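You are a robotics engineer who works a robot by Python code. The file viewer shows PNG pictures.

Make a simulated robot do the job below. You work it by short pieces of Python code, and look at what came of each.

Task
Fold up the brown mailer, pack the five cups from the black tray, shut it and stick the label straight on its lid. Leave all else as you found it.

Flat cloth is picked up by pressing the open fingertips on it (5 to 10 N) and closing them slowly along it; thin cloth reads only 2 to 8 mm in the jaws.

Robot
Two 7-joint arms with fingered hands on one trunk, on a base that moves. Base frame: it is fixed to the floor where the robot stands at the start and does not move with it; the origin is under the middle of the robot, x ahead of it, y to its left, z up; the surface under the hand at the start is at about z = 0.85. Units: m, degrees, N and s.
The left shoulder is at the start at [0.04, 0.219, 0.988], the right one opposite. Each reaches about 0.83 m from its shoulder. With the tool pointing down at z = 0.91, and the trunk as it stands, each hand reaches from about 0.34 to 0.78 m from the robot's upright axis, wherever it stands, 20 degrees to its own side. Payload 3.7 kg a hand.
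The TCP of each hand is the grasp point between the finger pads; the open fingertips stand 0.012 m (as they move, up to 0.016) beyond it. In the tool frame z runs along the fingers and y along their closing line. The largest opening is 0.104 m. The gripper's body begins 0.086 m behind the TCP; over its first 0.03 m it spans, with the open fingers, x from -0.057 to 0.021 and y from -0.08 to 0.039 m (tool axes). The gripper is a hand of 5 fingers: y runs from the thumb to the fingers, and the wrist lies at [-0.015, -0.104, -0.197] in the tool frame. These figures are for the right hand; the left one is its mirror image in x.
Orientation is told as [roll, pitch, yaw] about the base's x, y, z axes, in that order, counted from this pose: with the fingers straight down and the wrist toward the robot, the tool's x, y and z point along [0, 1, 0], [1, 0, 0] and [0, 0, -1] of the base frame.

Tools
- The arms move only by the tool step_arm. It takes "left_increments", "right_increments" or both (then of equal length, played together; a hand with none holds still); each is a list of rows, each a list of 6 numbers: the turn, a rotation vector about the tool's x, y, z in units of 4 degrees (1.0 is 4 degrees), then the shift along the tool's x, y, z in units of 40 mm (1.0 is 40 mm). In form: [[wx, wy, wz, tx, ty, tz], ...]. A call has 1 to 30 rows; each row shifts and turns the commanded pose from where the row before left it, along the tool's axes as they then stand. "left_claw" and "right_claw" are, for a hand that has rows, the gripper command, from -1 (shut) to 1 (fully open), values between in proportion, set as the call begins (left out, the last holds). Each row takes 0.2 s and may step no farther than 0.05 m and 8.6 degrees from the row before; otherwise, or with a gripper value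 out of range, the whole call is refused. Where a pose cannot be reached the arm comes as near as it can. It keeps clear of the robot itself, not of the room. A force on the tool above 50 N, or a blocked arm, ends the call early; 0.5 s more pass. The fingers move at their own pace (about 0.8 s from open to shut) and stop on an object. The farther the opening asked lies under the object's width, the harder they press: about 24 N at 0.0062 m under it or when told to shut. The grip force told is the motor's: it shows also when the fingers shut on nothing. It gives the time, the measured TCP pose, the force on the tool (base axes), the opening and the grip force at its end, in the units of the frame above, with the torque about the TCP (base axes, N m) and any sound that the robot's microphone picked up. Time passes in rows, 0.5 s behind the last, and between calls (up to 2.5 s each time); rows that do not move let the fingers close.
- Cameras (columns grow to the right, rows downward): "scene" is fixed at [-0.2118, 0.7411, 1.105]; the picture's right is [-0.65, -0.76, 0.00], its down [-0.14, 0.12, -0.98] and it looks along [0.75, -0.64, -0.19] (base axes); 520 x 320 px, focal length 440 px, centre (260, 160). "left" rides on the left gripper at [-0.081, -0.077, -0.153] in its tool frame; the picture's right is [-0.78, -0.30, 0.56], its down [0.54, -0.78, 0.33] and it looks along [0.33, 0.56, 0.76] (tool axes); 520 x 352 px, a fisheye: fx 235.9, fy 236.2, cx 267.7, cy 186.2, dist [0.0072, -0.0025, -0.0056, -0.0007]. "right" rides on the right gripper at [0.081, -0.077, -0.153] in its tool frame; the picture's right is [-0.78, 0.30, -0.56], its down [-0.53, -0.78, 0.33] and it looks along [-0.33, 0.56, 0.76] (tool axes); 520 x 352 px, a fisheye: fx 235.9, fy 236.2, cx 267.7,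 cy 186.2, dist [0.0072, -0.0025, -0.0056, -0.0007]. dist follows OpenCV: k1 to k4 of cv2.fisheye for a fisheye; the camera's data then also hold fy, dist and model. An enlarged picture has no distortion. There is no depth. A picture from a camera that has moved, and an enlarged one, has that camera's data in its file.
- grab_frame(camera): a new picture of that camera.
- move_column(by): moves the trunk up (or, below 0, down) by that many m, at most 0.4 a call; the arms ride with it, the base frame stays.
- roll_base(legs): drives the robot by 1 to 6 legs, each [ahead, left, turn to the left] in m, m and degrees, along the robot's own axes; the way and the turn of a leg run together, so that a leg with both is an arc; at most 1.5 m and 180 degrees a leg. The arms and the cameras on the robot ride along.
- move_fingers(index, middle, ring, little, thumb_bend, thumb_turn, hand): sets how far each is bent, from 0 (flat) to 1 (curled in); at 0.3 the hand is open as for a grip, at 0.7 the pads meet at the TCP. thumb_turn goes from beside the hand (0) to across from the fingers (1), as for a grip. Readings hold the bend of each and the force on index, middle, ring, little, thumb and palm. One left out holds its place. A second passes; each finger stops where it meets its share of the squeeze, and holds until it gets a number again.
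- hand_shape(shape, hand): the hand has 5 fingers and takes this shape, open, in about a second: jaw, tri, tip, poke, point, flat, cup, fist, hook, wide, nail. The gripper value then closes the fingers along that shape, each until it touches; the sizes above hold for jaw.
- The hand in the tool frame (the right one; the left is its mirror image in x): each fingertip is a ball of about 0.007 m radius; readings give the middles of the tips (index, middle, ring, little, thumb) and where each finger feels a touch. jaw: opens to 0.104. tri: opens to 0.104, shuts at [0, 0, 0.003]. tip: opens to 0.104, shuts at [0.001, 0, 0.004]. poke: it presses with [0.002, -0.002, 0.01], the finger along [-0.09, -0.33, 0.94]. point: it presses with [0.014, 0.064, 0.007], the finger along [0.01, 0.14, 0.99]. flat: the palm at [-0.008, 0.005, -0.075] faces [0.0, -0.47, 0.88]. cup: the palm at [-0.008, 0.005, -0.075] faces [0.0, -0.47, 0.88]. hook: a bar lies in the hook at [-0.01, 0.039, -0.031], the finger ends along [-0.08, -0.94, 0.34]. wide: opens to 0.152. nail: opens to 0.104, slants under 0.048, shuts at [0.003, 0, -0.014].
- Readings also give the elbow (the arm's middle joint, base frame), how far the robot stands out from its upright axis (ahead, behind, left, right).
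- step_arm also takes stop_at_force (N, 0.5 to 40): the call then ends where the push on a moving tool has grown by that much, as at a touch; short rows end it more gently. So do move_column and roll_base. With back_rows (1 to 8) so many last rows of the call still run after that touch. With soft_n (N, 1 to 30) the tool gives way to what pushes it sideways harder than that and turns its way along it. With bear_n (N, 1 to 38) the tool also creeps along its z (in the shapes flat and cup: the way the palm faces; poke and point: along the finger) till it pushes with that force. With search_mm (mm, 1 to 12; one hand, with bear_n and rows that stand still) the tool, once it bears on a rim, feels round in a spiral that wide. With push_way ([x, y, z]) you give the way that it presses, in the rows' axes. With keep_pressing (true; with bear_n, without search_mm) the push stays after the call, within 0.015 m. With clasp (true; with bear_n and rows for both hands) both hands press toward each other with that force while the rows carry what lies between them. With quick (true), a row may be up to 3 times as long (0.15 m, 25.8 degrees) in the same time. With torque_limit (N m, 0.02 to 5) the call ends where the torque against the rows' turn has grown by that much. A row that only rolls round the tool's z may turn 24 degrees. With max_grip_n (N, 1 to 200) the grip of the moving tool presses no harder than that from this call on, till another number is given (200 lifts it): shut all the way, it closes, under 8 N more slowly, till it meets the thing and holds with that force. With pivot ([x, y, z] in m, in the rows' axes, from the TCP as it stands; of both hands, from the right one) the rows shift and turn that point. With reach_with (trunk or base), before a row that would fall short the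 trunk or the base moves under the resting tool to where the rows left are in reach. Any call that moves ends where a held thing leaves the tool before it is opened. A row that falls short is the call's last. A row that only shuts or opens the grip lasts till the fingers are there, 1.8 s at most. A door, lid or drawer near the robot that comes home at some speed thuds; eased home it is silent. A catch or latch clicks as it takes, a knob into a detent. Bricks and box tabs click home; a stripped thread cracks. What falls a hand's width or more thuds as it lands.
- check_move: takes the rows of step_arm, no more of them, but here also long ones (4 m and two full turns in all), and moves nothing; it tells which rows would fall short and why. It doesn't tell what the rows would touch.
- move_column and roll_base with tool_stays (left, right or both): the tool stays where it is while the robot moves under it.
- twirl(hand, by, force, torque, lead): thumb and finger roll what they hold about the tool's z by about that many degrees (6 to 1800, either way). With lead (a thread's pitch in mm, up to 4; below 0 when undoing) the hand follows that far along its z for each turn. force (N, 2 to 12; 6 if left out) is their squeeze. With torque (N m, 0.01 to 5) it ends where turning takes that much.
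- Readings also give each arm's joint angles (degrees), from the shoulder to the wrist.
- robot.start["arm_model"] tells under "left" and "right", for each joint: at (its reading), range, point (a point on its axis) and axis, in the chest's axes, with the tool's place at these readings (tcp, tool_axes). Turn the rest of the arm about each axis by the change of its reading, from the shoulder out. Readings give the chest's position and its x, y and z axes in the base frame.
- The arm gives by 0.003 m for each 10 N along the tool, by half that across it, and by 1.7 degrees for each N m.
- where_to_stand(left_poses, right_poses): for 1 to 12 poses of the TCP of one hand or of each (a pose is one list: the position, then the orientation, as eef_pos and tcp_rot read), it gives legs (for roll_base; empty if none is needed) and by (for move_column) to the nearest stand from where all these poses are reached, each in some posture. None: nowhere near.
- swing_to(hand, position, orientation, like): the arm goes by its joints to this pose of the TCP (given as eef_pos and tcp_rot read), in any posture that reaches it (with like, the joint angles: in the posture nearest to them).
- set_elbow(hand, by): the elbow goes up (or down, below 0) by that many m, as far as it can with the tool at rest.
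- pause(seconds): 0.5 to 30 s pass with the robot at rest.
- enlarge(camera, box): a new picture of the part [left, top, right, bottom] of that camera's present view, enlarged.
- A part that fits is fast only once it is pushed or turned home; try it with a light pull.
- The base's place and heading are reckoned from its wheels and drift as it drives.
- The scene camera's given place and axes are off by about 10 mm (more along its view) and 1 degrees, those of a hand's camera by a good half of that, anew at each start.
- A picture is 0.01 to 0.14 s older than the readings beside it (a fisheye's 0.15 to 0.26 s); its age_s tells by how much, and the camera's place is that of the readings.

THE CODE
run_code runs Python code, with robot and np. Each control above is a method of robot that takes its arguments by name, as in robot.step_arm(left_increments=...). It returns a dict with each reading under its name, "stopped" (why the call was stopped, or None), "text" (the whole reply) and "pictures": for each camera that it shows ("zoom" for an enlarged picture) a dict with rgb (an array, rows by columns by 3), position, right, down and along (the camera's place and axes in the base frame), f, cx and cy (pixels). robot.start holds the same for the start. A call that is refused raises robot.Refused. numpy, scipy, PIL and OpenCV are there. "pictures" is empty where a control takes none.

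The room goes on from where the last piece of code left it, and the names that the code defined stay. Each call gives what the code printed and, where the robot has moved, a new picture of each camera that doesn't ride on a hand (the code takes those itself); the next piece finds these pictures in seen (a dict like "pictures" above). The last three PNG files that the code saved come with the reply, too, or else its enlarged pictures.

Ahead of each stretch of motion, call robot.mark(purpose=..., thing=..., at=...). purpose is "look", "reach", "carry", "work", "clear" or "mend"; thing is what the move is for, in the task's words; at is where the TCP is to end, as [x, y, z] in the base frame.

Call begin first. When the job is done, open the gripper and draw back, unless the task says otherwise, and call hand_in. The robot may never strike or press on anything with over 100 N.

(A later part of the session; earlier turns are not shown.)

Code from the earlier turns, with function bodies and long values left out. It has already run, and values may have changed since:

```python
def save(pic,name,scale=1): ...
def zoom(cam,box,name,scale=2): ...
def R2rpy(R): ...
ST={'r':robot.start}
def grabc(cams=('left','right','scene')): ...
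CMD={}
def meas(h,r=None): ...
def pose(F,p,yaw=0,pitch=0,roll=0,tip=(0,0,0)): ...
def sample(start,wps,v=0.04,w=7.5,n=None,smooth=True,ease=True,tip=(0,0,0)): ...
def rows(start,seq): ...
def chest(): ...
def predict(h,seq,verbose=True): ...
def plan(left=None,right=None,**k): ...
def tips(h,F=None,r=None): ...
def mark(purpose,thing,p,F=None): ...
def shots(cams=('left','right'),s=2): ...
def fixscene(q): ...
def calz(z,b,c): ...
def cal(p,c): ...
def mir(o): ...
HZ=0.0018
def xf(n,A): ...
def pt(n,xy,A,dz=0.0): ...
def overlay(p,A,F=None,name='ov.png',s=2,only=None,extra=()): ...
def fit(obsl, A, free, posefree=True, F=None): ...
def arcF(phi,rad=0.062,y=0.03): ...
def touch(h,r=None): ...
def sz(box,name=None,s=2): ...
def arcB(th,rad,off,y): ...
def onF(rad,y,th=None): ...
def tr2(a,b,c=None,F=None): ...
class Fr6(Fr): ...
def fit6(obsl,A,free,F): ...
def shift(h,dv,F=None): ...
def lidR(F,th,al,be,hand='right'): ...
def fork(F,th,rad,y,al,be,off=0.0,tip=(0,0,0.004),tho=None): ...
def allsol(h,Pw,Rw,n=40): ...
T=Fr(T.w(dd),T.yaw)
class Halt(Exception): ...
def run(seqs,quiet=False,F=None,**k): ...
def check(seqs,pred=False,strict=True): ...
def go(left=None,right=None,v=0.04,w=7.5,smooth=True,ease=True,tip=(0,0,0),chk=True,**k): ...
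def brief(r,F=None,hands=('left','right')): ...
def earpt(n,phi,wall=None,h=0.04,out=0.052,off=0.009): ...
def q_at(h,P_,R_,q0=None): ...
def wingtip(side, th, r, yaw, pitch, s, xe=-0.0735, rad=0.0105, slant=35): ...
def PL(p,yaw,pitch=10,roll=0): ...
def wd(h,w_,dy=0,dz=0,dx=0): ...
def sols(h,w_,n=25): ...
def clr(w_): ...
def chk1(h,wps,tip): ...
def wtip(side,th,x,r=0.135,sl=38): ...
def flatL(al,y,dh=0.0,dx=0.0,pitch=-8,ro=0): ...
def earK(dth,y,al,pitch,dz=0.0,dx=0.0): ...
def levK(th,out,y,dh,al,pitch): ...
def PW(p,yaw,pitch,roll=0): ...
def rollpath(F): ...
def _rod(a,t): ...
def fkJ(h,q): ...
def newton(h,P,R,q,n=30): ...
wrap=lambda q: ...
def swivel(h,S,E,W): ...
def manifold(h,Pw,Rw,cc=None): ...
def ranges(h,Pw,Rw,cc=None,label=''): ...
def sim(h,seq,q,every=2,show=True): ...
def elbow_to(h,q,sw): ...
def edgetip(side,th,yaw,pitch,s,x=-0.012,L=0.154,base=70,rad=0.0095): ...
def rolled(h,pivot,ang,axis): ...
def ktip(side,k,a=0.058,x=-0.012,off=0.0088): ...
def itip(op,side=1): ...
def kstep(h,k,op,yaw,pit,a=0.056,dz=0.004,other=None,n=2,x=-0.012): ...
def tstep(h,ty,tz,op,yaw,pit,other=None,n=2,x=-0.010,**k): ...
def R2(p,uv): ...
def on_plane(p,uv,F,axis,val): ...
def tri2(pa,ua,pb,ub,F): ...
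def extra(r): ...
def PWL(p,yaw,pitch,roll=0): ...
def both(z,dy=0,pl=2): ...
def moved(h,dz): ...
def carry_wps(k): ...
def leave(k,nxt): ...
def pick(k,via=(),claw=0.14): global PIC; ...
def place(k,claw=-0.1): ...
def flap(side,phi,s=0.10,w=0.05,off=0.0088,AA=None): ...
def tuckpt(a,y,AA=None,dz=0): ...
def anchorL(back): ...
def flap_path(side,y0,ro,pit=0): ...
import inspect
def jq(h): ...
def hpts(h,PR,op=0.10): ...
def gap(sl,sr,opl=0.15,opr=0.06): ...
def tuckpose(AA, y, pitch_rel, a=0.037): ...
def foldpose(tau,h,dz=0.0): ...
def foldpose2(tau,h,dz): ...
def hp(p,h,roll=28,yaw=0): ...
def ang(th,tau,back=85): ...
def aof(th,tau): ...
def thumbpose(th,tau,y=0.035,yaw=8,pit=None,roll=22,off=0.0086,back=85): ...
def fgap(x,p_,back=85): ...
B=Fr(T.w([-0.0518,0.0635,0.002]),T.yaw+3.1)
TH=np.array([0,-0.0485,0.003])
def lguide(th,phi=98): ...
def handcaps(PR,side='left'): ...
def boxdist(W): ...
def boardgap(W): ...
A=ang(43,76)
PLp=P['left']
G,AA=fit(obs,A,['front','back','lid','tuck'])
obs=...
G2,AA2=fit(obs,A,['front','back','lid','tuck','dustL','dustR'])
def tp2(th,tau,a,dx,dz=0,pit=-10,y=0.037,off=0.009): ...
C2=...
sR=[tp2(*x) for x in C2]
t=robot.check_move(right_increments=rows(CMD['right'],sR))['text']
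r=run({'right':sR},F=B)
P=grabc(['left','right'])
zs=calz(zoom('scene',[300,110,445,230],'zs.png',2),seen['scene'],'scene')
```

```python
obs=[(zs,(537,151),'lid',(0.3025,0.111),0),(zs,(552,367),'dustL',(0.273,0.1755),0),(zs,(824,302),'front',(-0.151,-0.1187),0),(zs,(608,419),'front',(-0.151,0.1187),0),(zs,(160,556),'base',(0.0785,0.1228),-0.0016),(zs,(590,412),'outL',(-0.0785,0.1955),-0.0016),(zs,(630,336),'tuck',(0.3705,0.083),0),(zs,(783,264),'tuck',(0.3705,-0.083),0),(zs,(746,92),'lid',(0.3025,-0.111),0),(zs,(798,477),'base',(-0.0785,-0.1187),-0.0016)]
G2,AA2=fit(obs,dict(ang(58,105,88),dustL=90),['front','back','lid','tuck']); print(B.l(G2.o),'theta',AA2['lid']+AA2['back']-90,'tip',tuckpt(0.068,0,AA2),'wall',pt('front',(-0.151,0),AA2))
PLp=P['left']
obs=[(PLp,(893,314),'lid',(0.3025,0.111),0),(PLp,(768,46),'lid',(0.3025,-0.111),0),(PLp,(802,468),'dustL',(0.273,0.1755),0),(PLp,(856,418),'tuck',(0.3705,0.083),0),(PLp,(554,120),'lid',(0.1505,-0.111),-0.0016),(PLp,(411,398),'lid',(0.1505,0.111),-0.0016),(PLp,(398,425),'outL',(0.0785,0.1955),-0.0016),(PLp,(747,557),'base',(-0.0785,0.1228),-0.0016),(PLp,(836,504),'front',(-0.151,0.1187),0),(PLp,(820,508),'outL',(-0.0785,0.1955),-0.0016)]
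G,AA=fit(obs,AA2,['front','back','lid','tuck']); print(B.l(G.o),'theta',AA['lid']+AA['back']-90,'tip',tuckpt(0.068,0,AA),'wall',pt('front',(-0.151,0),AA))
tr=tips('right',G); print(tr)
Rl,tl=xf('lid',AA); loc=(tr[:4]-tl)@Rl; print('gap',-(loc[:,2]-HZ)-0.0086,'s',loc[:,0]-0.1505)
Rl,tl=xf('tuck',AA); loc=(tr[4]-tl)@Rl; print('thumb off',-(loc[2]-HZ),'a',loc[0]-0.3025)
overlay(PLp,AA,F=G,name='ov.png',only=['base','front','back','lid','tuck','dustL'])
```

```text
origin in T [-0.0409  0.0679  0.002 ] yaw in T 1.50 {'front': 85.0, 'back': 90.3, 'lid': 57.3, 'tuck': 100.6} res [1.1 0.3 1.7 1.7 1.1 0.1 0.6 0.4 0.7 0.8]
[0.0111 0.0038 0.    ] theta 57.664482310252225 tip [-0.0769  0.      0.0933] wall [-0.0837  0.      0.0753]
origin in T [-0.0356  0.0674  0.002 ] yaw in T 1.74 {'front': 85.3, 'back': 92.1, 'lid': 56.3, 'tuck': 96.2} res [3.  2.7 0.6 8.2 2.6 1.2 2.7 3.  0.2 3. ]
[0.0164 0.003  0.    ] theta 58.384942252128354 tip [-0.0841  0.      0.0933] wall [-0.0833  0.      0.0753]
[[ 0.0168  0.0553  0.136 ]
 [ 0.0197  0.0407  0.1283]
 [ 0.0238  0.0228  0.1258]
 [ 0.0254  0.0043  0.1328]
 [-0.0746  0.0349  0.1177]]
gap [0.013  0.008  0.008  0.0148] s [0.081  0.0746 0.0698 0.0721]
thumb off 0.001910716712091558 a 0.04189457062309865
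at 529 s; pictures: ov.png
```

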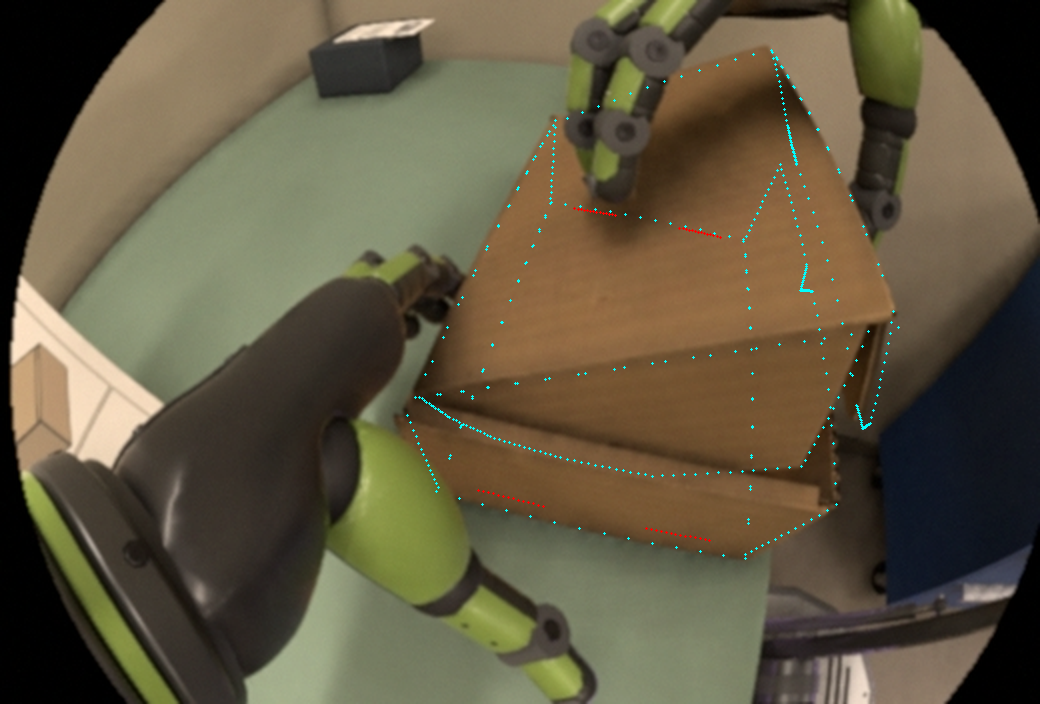

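```python
th0=B.l(CMD['right'][0]+CMD['right'][1]@TH)
sR=[pose(B,th0+np.array([dx,0,dz]),8,pit,25,tip=TH) for dx,dz,pit in [(0.003,-0.003,-11.3),(0.004,-0.008,-11.7),(0.003,-0.013,-12.1),(0.002,-0.019,-12.5),(0.001,-0.025,-12.7)]]
t=robot.check_move(right_increments=rows(CMD['right'],sR))['text']; assert 'fall short' not in t, t
r=run({'right':sR},F=B)
print(touch('right'),touch('left'),r['right_joint angles'],r['right_bend'])
P=grabc(['left','right'])
save(P['left'],'left.png',2); save(P['right'],'right.png',2)
zs=calz(zoom('scene',[300,120,445,230],'zs.png',2),seen['scene'],'scene')
```

```text
t 530.8 stopped: None
  left tcp [0.0518 0.111  0.0463] ypr [-59.4   0.5 -35. ] F [ 4.1 -1.6 -0.5] ff [3.8, 0.0, 0.0, 0.0, 0.1, 0.0] open 0.1514 err [1.3 0.4 1.9] elbow [-0.107  0.505  0.396]
  right tcp [-0.0091  0.042   0.1039] ypr [  8.  -12.2  25.2] F [-4.6  0.7  1.9] ff [0.0, 0.0, 0.0, 0.0, 4.3, 0.0] open 0.08 err [-1.  -0.2  0.6] elbow [-0.289 -0.22   0.44 ]
[None, None, None, None, [-0.0492, 0.0359, 0.0903]] [[0.0921, 0.0417, 0.0609], None, None, None, None] [-44.0, 108.4, 4.5, 137.7, -16.6, -25.8, 132.9] [0.39, 0.39, 0.39, 0.39, 0.4, 0.99]
at 531 s; pictures: scene, left.png, right.png, zs.png
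```

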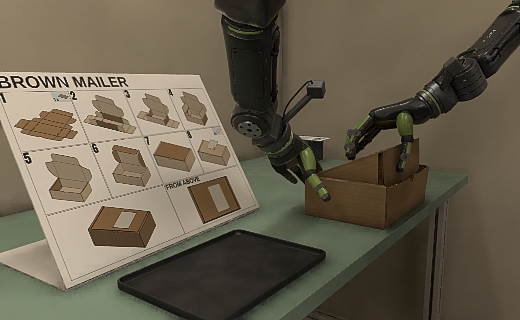

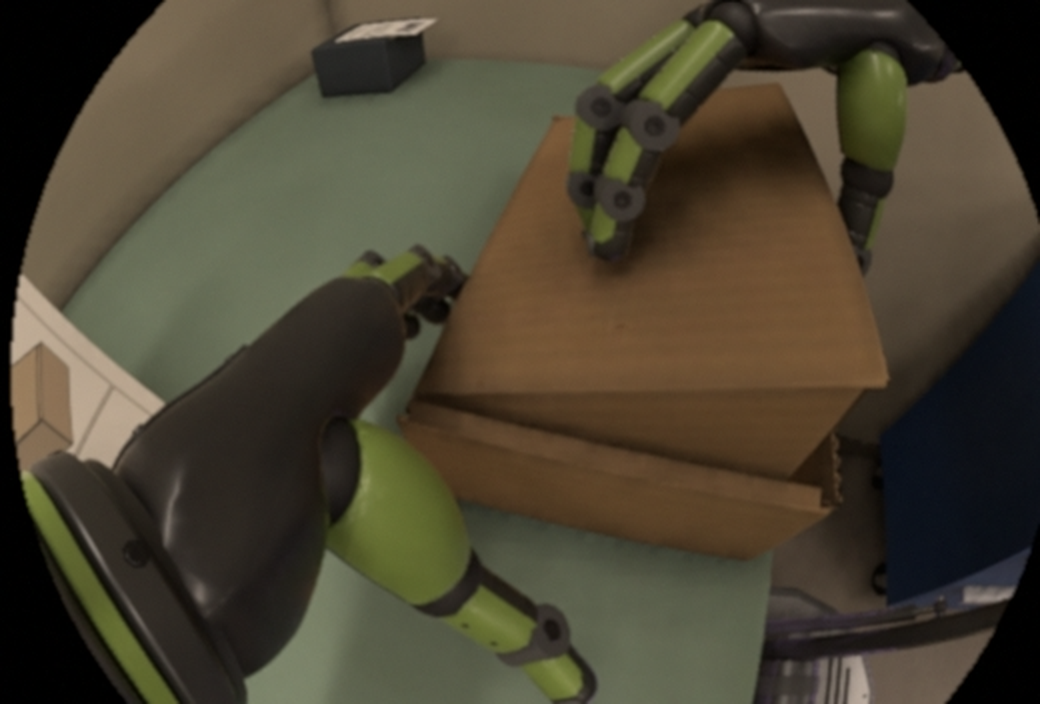

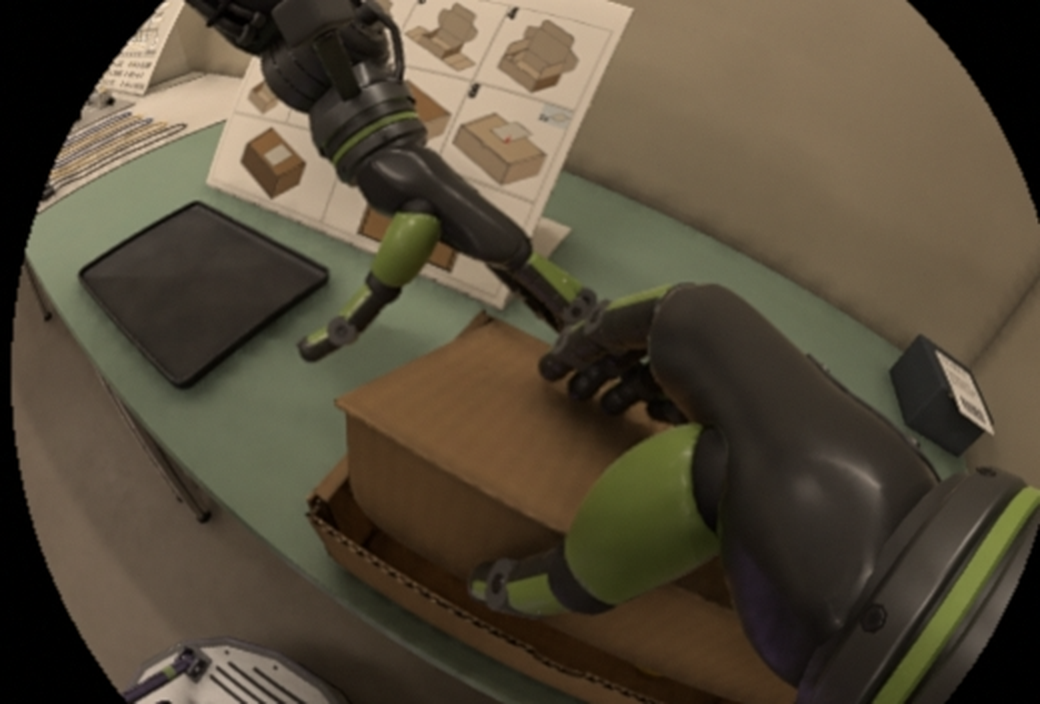

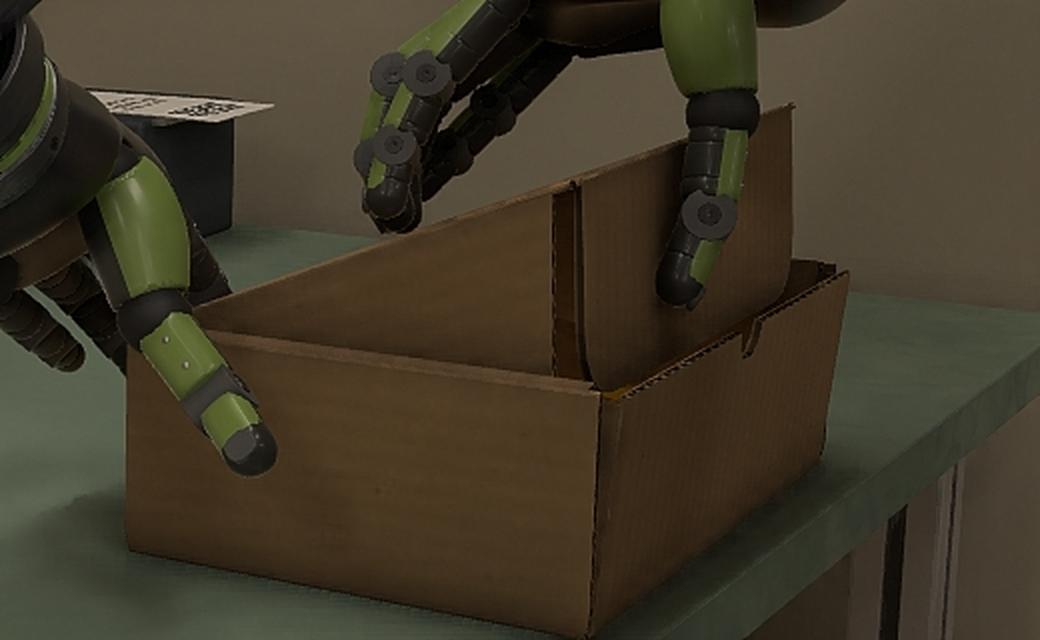

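```python
th0=B.l(CMD['right'][0]+CMD['right'][1]@TH)
sR=[pose(B,th0+np.array([dx,0,dz]),8,pit,25,tip=TH) for dx,dz,pit in [(-0.0005,-0.003,-12.0),(-0.001,-0.006,-11.0)]]
r=run({'right':sR},F=B)
print(touch('right'),tips('right'))
zs=calz(zoom('scene',[300,120,445,230],'zs.png',2),seen['scene'],'scene')
obs=[]
```

```text
t 531.7 stopped: None
  left tcp [0.0517 0.1112 0.046 ] ypr [-59.4   0.5 -35. ] F [ 4.8 -0.4  0.5] ff [3.9, 0.0, 0.1, 0.0, 0.0, 0.1] open 0.1515 err [1.2 0.6 1.6] elbow [-0.107  0.504  0.393]
  right tcp [-0.0089  0.0435  0.0996] ypr [  7.7 -11.6  25.2] F [-3.9  0.2  5.9] ff [0.0, 2.7, 2.8, 0.0, 4.6, 0.1] open 0.081 err [-0.2  1.2  3.7] elbow [-0.283 -0.222  0.433]
[None, [0.0424, 0.0417, 0.093], [0.0464, 0.0264, 0.0921], None, [-0.05, 0.0379, 0.0859]] [[ 0.0364  0.0572  0.1081]
 [ 0.0405  0.0414  0.1013]
 [ 0.0443  0.0261  0.0985]
 [ 0.0437  0.0061  0.1052]
 [-0.0568  0.0375  0.0863]]
at 532 s; pictures: scene, zs.png
```

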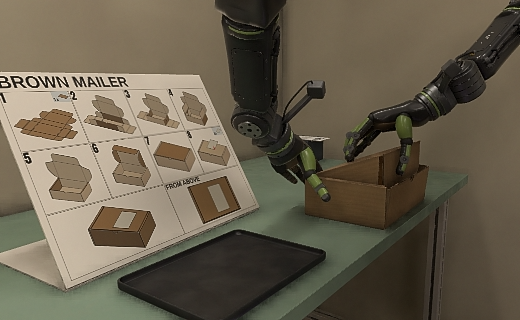

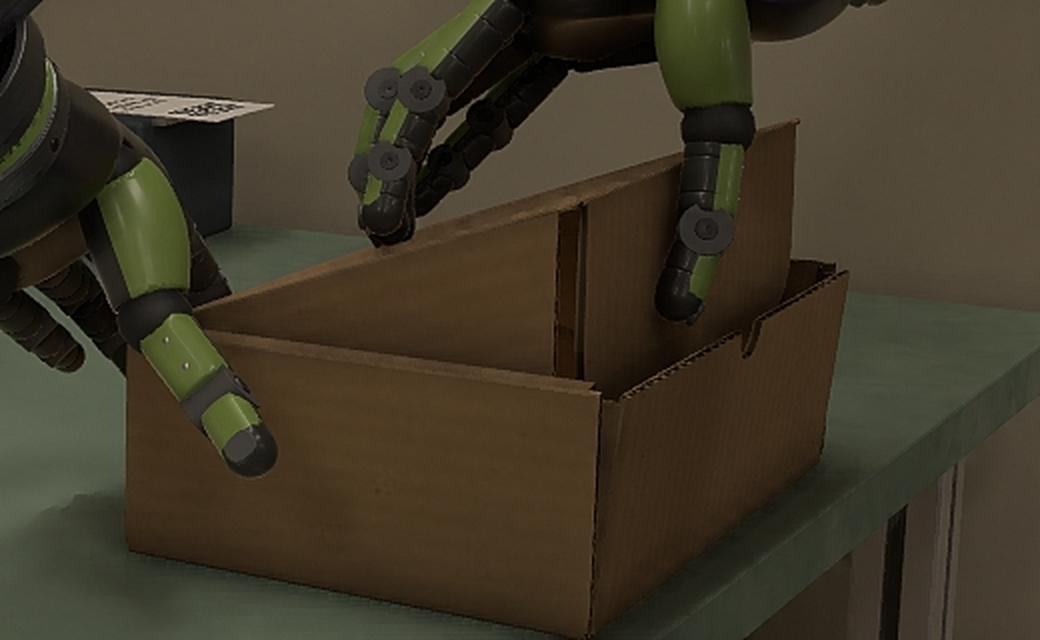

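```python
mark('work','lid of the mailer, pressed shut',B.l(CMD['right'][0])+[0,0,-0.021])
r=robot.move_fingers(thumb_bend=0.12,hand='right'); ST['r']=r; brief(r,B); extra(r)
print(tips('right'))
tb=tips('right')[4]
assert tb[0]<-0.082, tb
sR=[shift('right',[-0.003*k/5,0,-0.021*k/5],B) for k in range(1,6)]
r=run({'right':sR},F=B)
print(touch('right'))
P=grabc(['left','right'])
save(P['left'],'left.png',2); save(P['right'],'right.png',2)
zs=calz(zoom('scene',[300,120,445,230],'zs.png',2),seen['scene'],'scene')
```

```text
t 533.0 stopped: None
  left tcp [0.0514 0.1118 0.0465] ypr [-60.    0.5 -34.9] F [ 0.9  0.8 -0.6] ff [0.3, 0.1, 0.0, 0.0, 0.0, 0.1] open 0.1512 err [0.9 1.2 2.1] elbow [-0.107  0.504  0.393]
  right tcp [-0.0087  0.0424  0.0972] ypr [  8.  -11.2  25.3] F [-1.  -0.5  0.3] ff [0.1, 0.0, 0.1, 0.1, 0.3, 0.1] open 0.115 err [0.  0.1 1.3] elbow [-0.281 -0.216  0.434]
[[ 0.0367  0.0563  0.1054]
 [ 0.0408  0.0405  0.0986]
 [ 0.0446  0.0252  0.0957]
 [ 0.0441  0.0052  0.1024]
 [-0.0879  0.0227  0.0897]]
t 534.3 stopped: None
  left tcp [0.0511 0.1116 0.0464] ypr [-60.    0.4 -34.9] F [ 0.   0.  -0.3] ff [0.0, 0.0, 0.0, 0.1, 0.0, 0.0] open 0.1516 err [0.6 1.  2. ] elbow [-0.109  0.505  0.392]
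  right tcp [-0.0106  0.0413  0.0793] ypr [  7.9 -11.9  24.9] F [-1.6 -0.4  5.9] ff [0.0, 0.1, 6.2, 0.0, 0.1, 0.0] open 0.1164 err [ 1.1 -1.   4.4] elbow [-0.276 -0.221  0.416]
[None, None, [0.0484, 0.0257, 0.0723], None, None]
at 534 s; pictures: scene, left.png, right.png, zs.png
```

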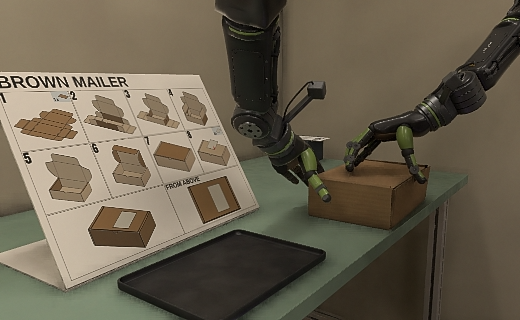

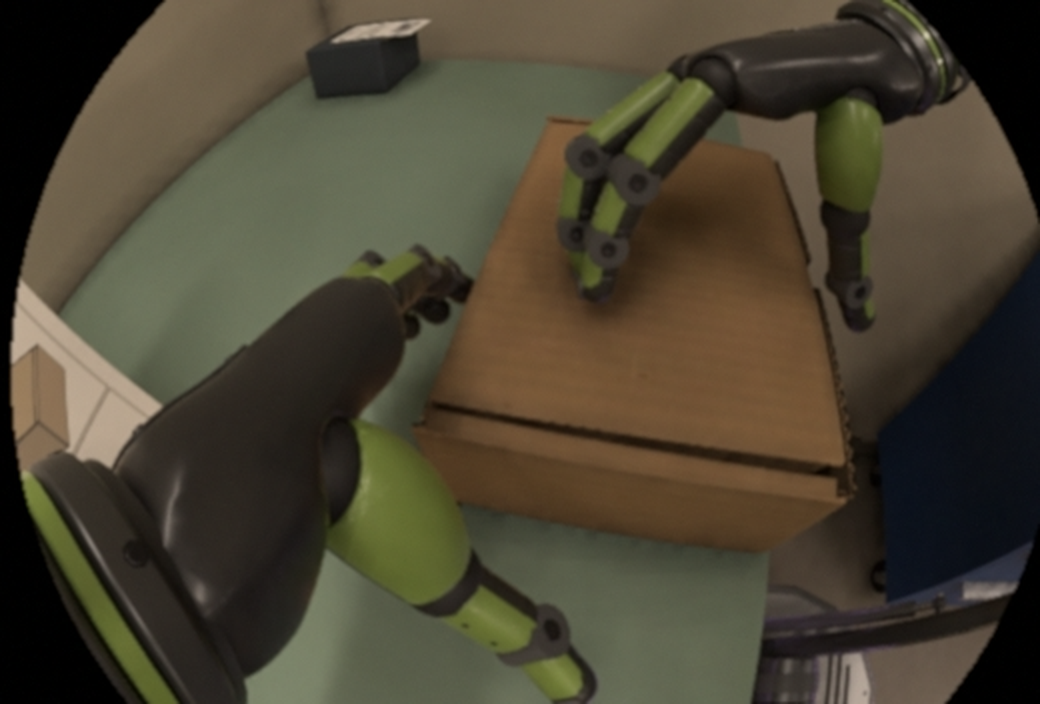

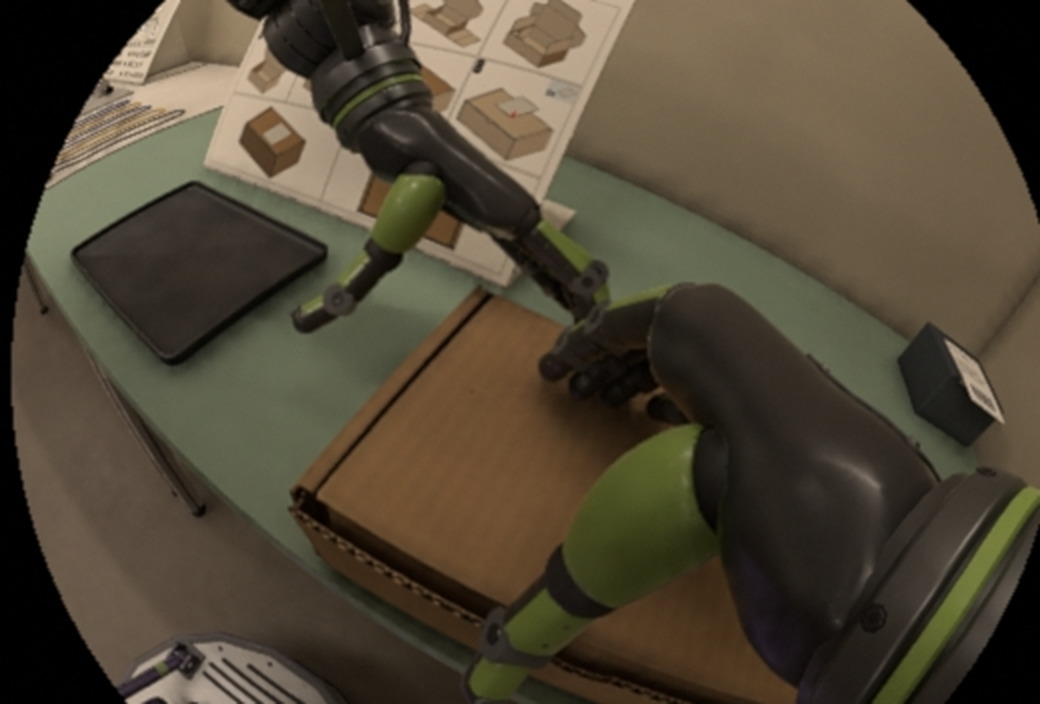

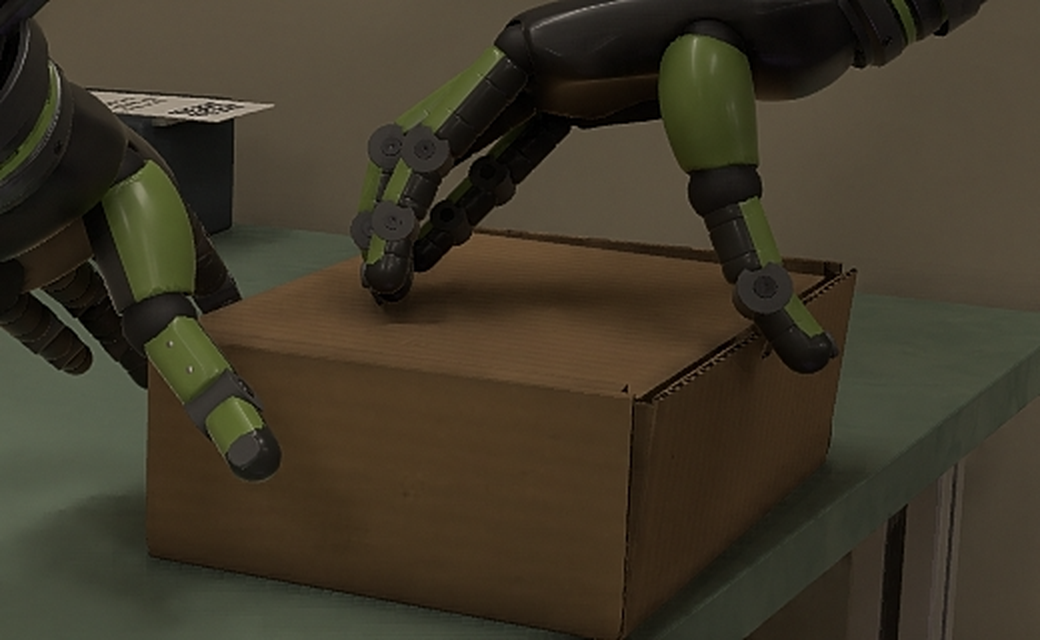

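```python
print(ST['r']['text'][-900:])
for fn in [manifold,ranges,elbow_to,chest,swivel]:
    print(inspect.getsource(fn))
zrl=calz(zoom('right',[440,150,510,230],'zr.png',2),P['right'],'right')
zll=calz(zoom('left',[145,0,225,60],'zl.png',2),P['left'],'left')
zsl=calz(zoom('scene',[295,122,345,152],'zs.png',2),seen['scene'],'scene')
```

```text
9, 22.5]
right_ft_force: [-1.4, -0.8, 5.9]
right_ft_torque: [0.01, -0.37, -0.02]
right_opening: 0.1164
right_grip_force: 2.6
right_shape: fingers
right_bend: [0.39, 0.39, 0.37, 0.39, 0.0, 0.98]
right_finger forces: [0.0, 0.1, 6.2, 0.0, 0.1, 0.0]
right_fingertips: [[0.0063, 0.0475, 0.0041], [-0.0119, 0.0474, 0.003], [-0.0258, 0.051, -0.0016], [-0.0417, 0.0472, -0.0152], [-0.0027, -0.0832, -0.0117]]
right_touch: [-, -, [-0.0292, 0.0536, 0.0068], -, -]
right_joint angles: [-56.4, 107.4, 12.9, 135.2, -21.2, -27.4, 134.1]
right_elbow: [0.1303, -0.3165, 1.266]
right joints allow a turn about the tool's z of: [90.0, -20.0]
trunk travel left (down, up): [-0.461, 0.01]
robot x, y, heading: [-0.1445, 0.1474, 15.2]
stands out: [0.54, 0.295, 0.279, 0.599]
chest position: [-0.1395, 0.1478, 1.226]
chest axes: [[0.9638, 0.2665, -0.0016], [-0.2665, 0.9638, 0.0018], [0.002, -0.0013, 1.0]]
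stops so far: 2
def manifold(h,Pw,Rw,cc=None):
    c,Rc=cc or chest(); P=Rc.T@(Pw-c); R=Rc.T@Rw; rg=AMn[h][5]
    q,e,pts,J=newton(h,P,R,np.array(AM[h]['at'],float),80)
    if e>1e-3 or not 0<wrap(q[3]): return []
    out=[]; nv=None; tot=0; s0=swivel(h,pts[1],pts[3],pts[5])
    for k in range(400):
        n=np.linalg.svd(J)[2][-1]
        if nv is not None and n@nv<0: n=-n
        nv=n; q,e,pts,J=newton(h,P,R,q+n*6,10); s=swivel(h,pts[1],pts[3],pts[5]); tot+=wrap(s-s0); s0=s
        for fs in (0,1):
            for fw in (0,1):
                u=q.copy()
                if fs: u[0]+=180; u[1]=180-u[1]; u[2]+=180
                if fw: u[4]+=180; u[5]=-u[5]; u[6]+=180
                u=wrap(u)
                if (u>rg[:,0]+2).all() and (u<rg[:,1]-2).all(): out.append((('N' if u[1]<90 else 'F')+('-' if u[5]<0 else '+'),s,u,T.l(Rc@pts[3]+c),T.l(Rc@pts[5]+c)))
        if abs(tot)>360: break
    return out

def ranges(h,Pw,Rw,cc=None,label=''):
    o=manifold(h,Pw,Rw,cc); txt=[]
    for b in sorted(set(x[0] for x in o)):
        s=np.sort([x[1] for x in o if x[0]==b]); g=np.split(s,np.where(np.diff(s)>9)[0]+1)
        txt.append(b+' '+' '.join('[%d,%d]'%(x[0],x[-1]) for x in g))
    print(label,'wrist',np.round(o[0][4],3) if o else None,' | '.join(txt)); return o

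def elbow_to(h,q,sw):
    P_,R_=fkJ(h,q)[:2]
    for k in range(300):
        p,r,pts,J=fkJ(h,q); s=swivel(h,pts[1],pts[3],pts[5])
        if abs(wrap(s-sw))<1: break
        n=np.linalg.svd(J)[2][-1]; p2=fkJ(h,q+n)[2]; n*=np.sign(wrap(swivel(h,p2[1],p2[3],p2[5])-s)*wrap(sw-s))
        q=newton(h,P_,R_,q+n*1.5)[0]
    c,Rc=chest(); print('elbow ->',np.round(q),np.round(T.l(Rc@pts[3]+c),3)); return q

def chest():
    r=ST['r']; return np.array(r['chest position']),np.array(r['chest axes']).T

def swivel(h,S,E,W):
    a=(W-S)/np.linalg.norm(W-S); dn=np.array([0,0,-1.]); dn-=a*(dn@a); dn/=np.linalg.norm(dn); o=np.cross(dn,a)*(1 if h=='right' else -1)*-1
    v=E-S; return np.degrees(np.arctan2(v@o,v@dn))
at 534 s; pictures: zr.png, zl.png, zs.png
```

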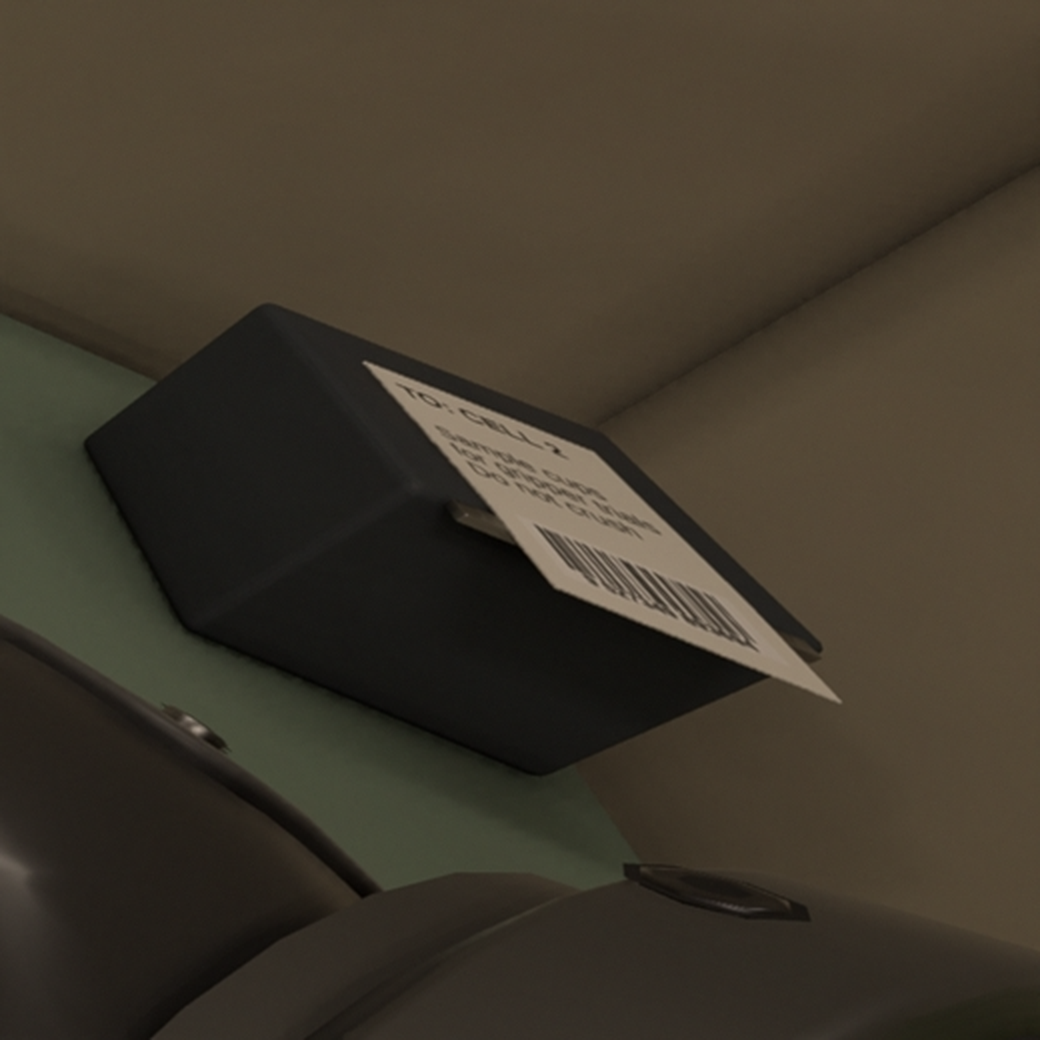

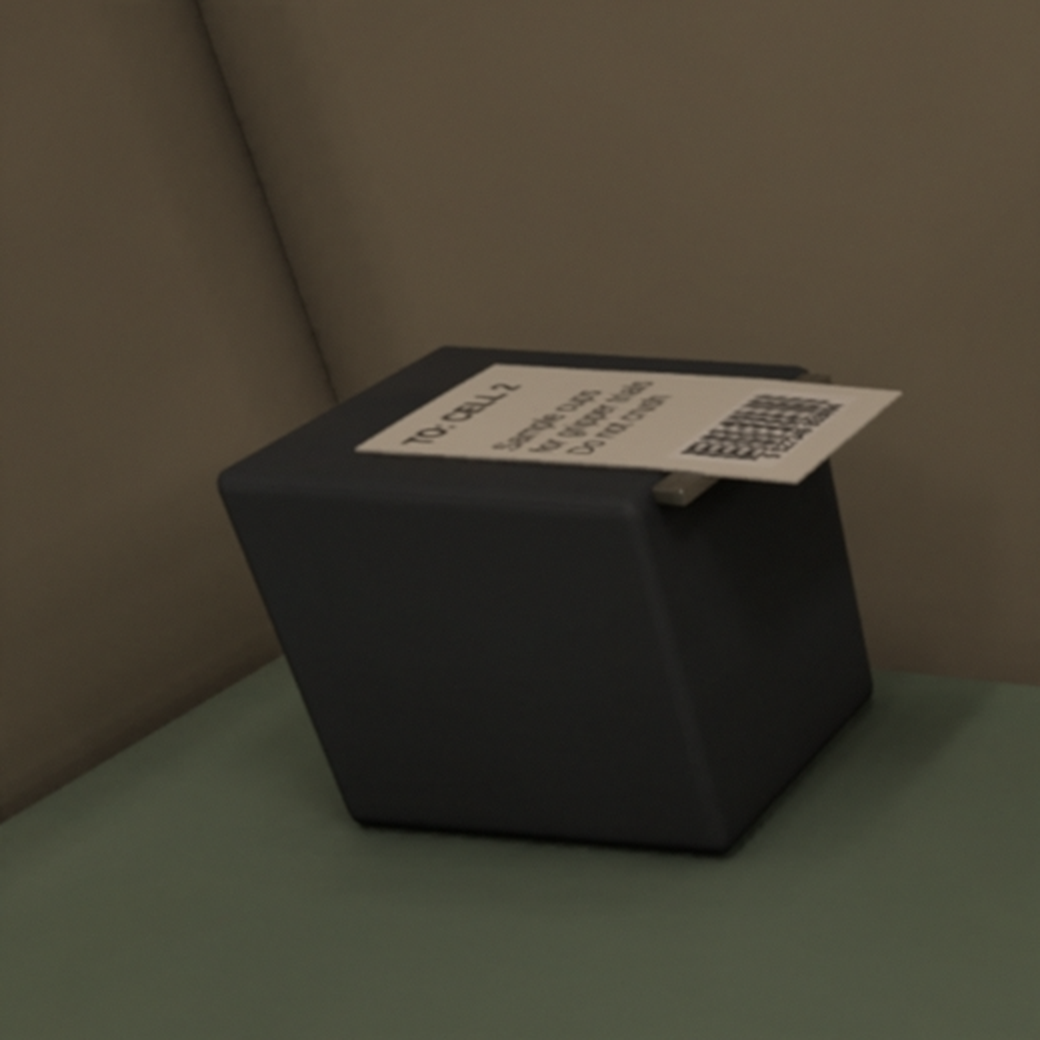

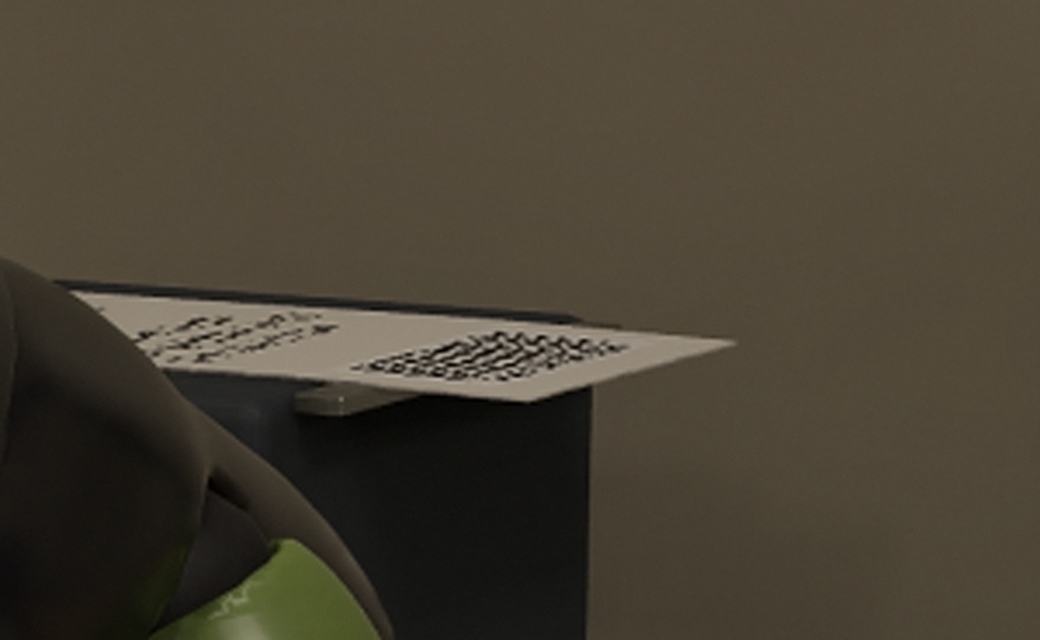

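```python
cr={'BL':(363,361),'BR':(594,450),'FR':(842,703),'FL':(557,589)}
cl={'BL':(355,449),'BR':(495,364),'FR':(903,391),'FL':(798,484)}
for k in cr: print(k,tri2(zrl,cr[k],zll,cl[k],T),'R-plane',np.round(on_plane(zrl,cr[k],T,2,0.066),3),'L-plane',np.round(on_plane(zll,cl[k],T,2,0.066),3))
print('FL',tri2(zrl,cr['FL'],zsl,(529,402),T),'FR',tri2(zrl,cr['FR'],zsl,(737,342),T))
print('bottom corners',[np.round(on_plane(zrl,u,T,2,0.002),3) for u in [(84,445),(190,630),(542,776)]],[np.round(on_plane(zll,u,T,2,0.002),3) for u in [(355,822),(728,853),(874,694)]])
c,Rc=chest(); print('chest',T.l(c))
def shifted(PR,dy,dz=0,dx=0): return PR[0]+T.R@np.array([-dx,-dy,-dz]),PR[1]
for dy,dz in [(-0.15,0),(-0.2,0),(-0.15,-0.05),(-0.12,-0.08)]:
  for yw in (5,-5,-12):
    pk=pose(T,[0.289,-0.318,0.066],yw,-58,0); pl=pose(B,[-0.035,0,0.096],yw-5,-58,0)
    print('dy',dy,'dz',dz,'yaw',yw)
    ranges('right',*shifted(pk,dy,dz),label='  pick'); ranges('right',*shifted(pl,dy,dz),label='  place')
```

```text
BL (array([ 0.4112, -0.2911,  0.0722]), 0.0064) R-plane [ 0.421 -0.298  0.066] L-plane [ 0.44  -0.326  0.066]
BR (array([ 0.42  , -0.3726,  0.0723]), 0.006) R-plane [ 0.431 -0.382  0.066] L-plane [ 0.449 -0.412  0.066]
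FR (array([ 0.2975, -0.3829,  0.0706]), 0.0061) R-plane [ 0.301 -0.387  0.066] L-plane [ 0.315 -0.416  0.066]
FL (array([ 0.2902, -0.3029,  0.07  ]), 0.0056) R-plane [ 0.293 -0.306  0.066] L-plane [ 0.305 -0.328  0.066]
FL (array([ 0.2815, -0.2953,  0.0713]), 0.0021) FR (array([ 0.2905, -0.3758,  0.0711]), 0.0023)
bottom corners [array([ 0.405, -0.249,  0.002]), array([ 0.299, -0.26 ,  0.002]), array([ 0.311, -0.378,  0.002])] [array([ 0.427, -0.255,  0.002]), array([ 0.314, -0.263,  0.002]), array([ 0.325, -0.381,  0.002])]
chest [-0.448   0.2878  0.376 ]
dy -0.15 dz 0 yaw 5
  pick wrist None 
  place wrist [-0.308  0.185  0.114] N+ [-67,56] | N- [-67,56]
dy -0.15 dz 0 yaw -5
  pick wrist [ 0.066 -0.163  0.082] N+ [-150,117] | N- [-65,-46] [-23,132]
  place wrist [-0.31   0.224  0.114] N+ [-47,60] | N- [-47,60]
dy -0.15 dz 0 yaw -12
  pick wrist [ 0.068 -0.136  0.082] N+ [-149,132] | N- [-125,-48] [-11,132]
  place wrist [-0.306  0.251  0.114] N+ [-37,57] | N- [-37,57]
dy -0.2 dz 0 yaw 5
  pick wrist [ 0.068 -0.152  0.082] N+ [-150,110] | N- [-150,-58] [-31,133]
  place wrist [-0.308  0.235  0.114] N+ [-59,60] | N- [-59,56]
dy -0.2 dz 0 yaw -5
  pick wrist [ 0.066 -0.113  0.082] N+ [-148,125] | N- [-120,-59] [-18,134]
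  place wrist [-0.31   0.274  0.114] N+ [-43,58] | N- [-43,58]
dy -0.2 dz 0 yaw -12
  pick wrist [ 0.068 -0.086  0.082] N+ [-145,133] | N- [-145,-21] [-5,133]
  place wrist [-0.306  0.301  0.114] N+ [-34,54] | N- [-34,54]
dy -0.15 dz -0.05 yaw 5
  pick wrist [ 0.068 -0.202  0.132] N+ [-148,97] | N- [-148,-66] [-40,135]
  place wrist [-0.308  0.185  0.164] N+ [-66,54] | N- [-66,54]
dy -0.15 dz -0.05 yaw -5
  pick wrist [ 0.066 -0.163  0.132] N+ [-143,111] | N- [-100,-80] [-50,-45] [-30,135]
  place wrist [-0.31   0.224  0.164] N+ [-47,56] | N- [-47,56]
dy -0.15 dz -0.05 yaw -12
  pick wrist [ 0.068 -0.136  0.132] N+ [-143,124] | N- [-139,-30] [-19,138]
  place wrist [-0.306  0.251  0.164] N+ [-36,54] | N- [-36,54]
dy -0.12 dz -0.08 yaw 5
  pick wrist [ 0.068 -0.232  0.162] N+ [-148,93] | N- [-148,-72] [-45,136]
  place wrist None 
dy -0.12 dz -0.08 yaw -5
  pick wrist [ 0.066 -0.193  0.162] N+ [-144,104] | N- [-61,-52] [-37,138]
  place wrist None 
dy -0.12 dz -0.08 yaw -12
  pick wrist [ 0.068 -0.166  0.162] N+ [-142,115] | N- [-134,139]
  place wrist [-0.306  0.221  0.194] N+ [-40,52] | N- [-40,52]
at 534 s; pictures: none, as the robot has not moved
```

```python
dy=-0.2
def showj(PR,label):
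    o=manifold('right',*PR)
    for b in ('N+','N-'):
        for sw in (-45,-25,0):
            c_=[x for x in o if x[0]==b and abs(x[1]-sw)<4]
            if c_: x=c_[0]; print(label,b,int(x[1]),np.round(x[2]),'elb',np.round(x[3]+[0,dy,0],3))
pk=pose(T,[0.297,-0.32,0.07],0,-58,0); showj(shifted(pk,dy),'pick')
for dx_,dy_ in [(0,0),(0.06,-0.04)]:
    pl=pose(B,[-0.037+dx_,0.01+dy_,0.096],-5,-58,0); showj(shifted(pl,dy),'place')
    mid=pose(T,[0.05,-0.1,0.2],0,-40,10)
    sq=[shift('right',[0,0,0.08],B),shifted(pl,dy)]
    print(robot.check_move(right_increments=rows(CMD['right'],sq))['text'].split('\n')[0])
    PRs=shifted(pl,dy)
    print(robot.where_to_stand(right_poses=[list(map(float,np.r_[PRs[0],R2rpy(PRs[1])]))])['text'][:200])
print(robot.where_to_stand(right_poses=[list(map(float,np.r_[x[0],R2rpy(x[1])])) for x in (pk,pose(B,[-0.037,0.01,0.096],-5,-58,0))])['text'][:400])
```

```text
pick N+ -48 [ 39.  33. -25.  38.  20.  22.  22.] elb [-0.199 -0.281  0.178]
pick N+ -28 [ 37.  27.  -5.  38. -16.  22.  40.] elb [-0.198 -0.257  0.163]
pick N+ -1 [ 38.  19.  20.  38. -58.  28.  58.] elb [-0.187 -0.221  0.154]
pick N- -48 [  39.   33.  -25.   38. -160.  -22. -158.] elb [-0.199 -0.281  0.178]
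pick N- -26 [  37.   26.   -3.   38.  160.  -22. -138.] elb [-0.197 -0.254  0.162]
pick N- -1 [  38.   19.   20.   38.  122.  -28. -122.] elb [-0.187 -0.221  0.154]
place N+ -47 [  32.   22. -102.  121.  111.  110.  -94.] elb [-0.23  -0.218  0.12 ]
place N+ -21 [   9.   22.  -79.  121.   99.   87. -100.] elb [-0.338 -0.226  0.08 ]
place N+ 1 [ -10.   16.  -60.  121.   89.   66. -102.] elb [-0.436 -0.199  0.069]
place N- -47 [  32.   22. -102.  121.  -69. -110.   86.] elb [-0.23  -0.218  0.12 ]
place N- -21 [  9.  22. -79. 121. -81. -87.  80.] elb [-0.338 -0.226  0.08 ]
place N- 1 [-10.  16. -60. 121. -91. -66.  78.] elb [-0.436 -0.199  0.069]
right hand would fall short: row 2 (row 2: joint 4 at its end (1 is at the shoulder); short by 0.17 m and 55.0 degrees; another posture of the arm reaches the last pose; with reach_with the robot looks for a place from which the rows are in reach)
legs: []
by: 0.0
place N+ -43 [ 20.  31. -79. 121. 111.  87. -94.] elb [-0.284 -0.264  0.112]
place N+ -21 [  1.  24. -58. 121. 102.  68. -99.] elb [-0.37  -0.238  0.08 ]
place N+ 2 [ -15.   11.  -40.  121.   94.   47. -103.] elb [-0.456 -0.177  0.068]
place N- -43 [ 20.  31. -79. 121. -69. -87.  86.] elb [-0.284 -0.264  0.112]
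place N- -21 [  1.  24. -58. 121. -78. -68.  81.] elb [-0.37  -0.238  0.08 ]
place N- 2 [-15.  11. -40. 121. -86. -47.  77.] elb [-0.456 -0.177  0.068]
right hand would fall short: row 2 (row 2: joint 4 at its end (1 is at the shoulder); short by 0.137 m and 53.0 degrees; another posture of the arm reaches the last pose; with reach_with the robot looks for a place from which the rows are in reach)
legs: []
by: 0.0
legs: [[0.3, -0.075, 0.0]]
by: 0.0
at 534 s; pictures: scene
```

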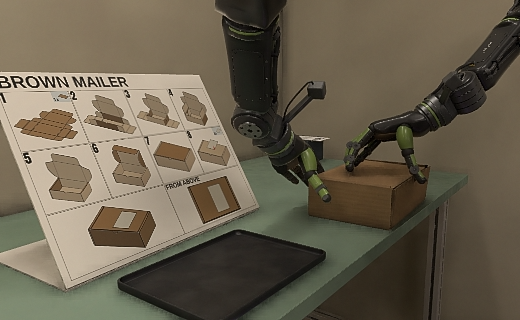

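```python
PLp=P['left']
for n,u in [('caster1',(880,590)),('caster2',(876,487)),('cart corner low',(886,600)),('cart corner far',(878,435))]:
    print(n,np.round(on_plane(PLp,u,T,2,-0.85),2),np.round(on_plane(PLp,u,T,2,-0.75),2))
z1=calz(zoom('left',[370,120,520,340],'zl.png',2),PLp,'left')
z2=calz(zoom('right',[0,130,260,352],'zr.png',2),P['right'],'right')
```

```text
caster1 [-0.87 -0.04 -0.85] [-0.79 -0.01 -0.75]
caster2 [-0.86 -0.34 -0.85] [-0.78 -0.28 -0.75]
cart corner low [-0.89 -0.01 -0.85] [-0.81  0.01 -0.75]
cart corner far [-0.88 -0.52 -0.85] [-0.8  -0.44 -0.75]
at 534 s; pictures: zl.png, zr.png
```

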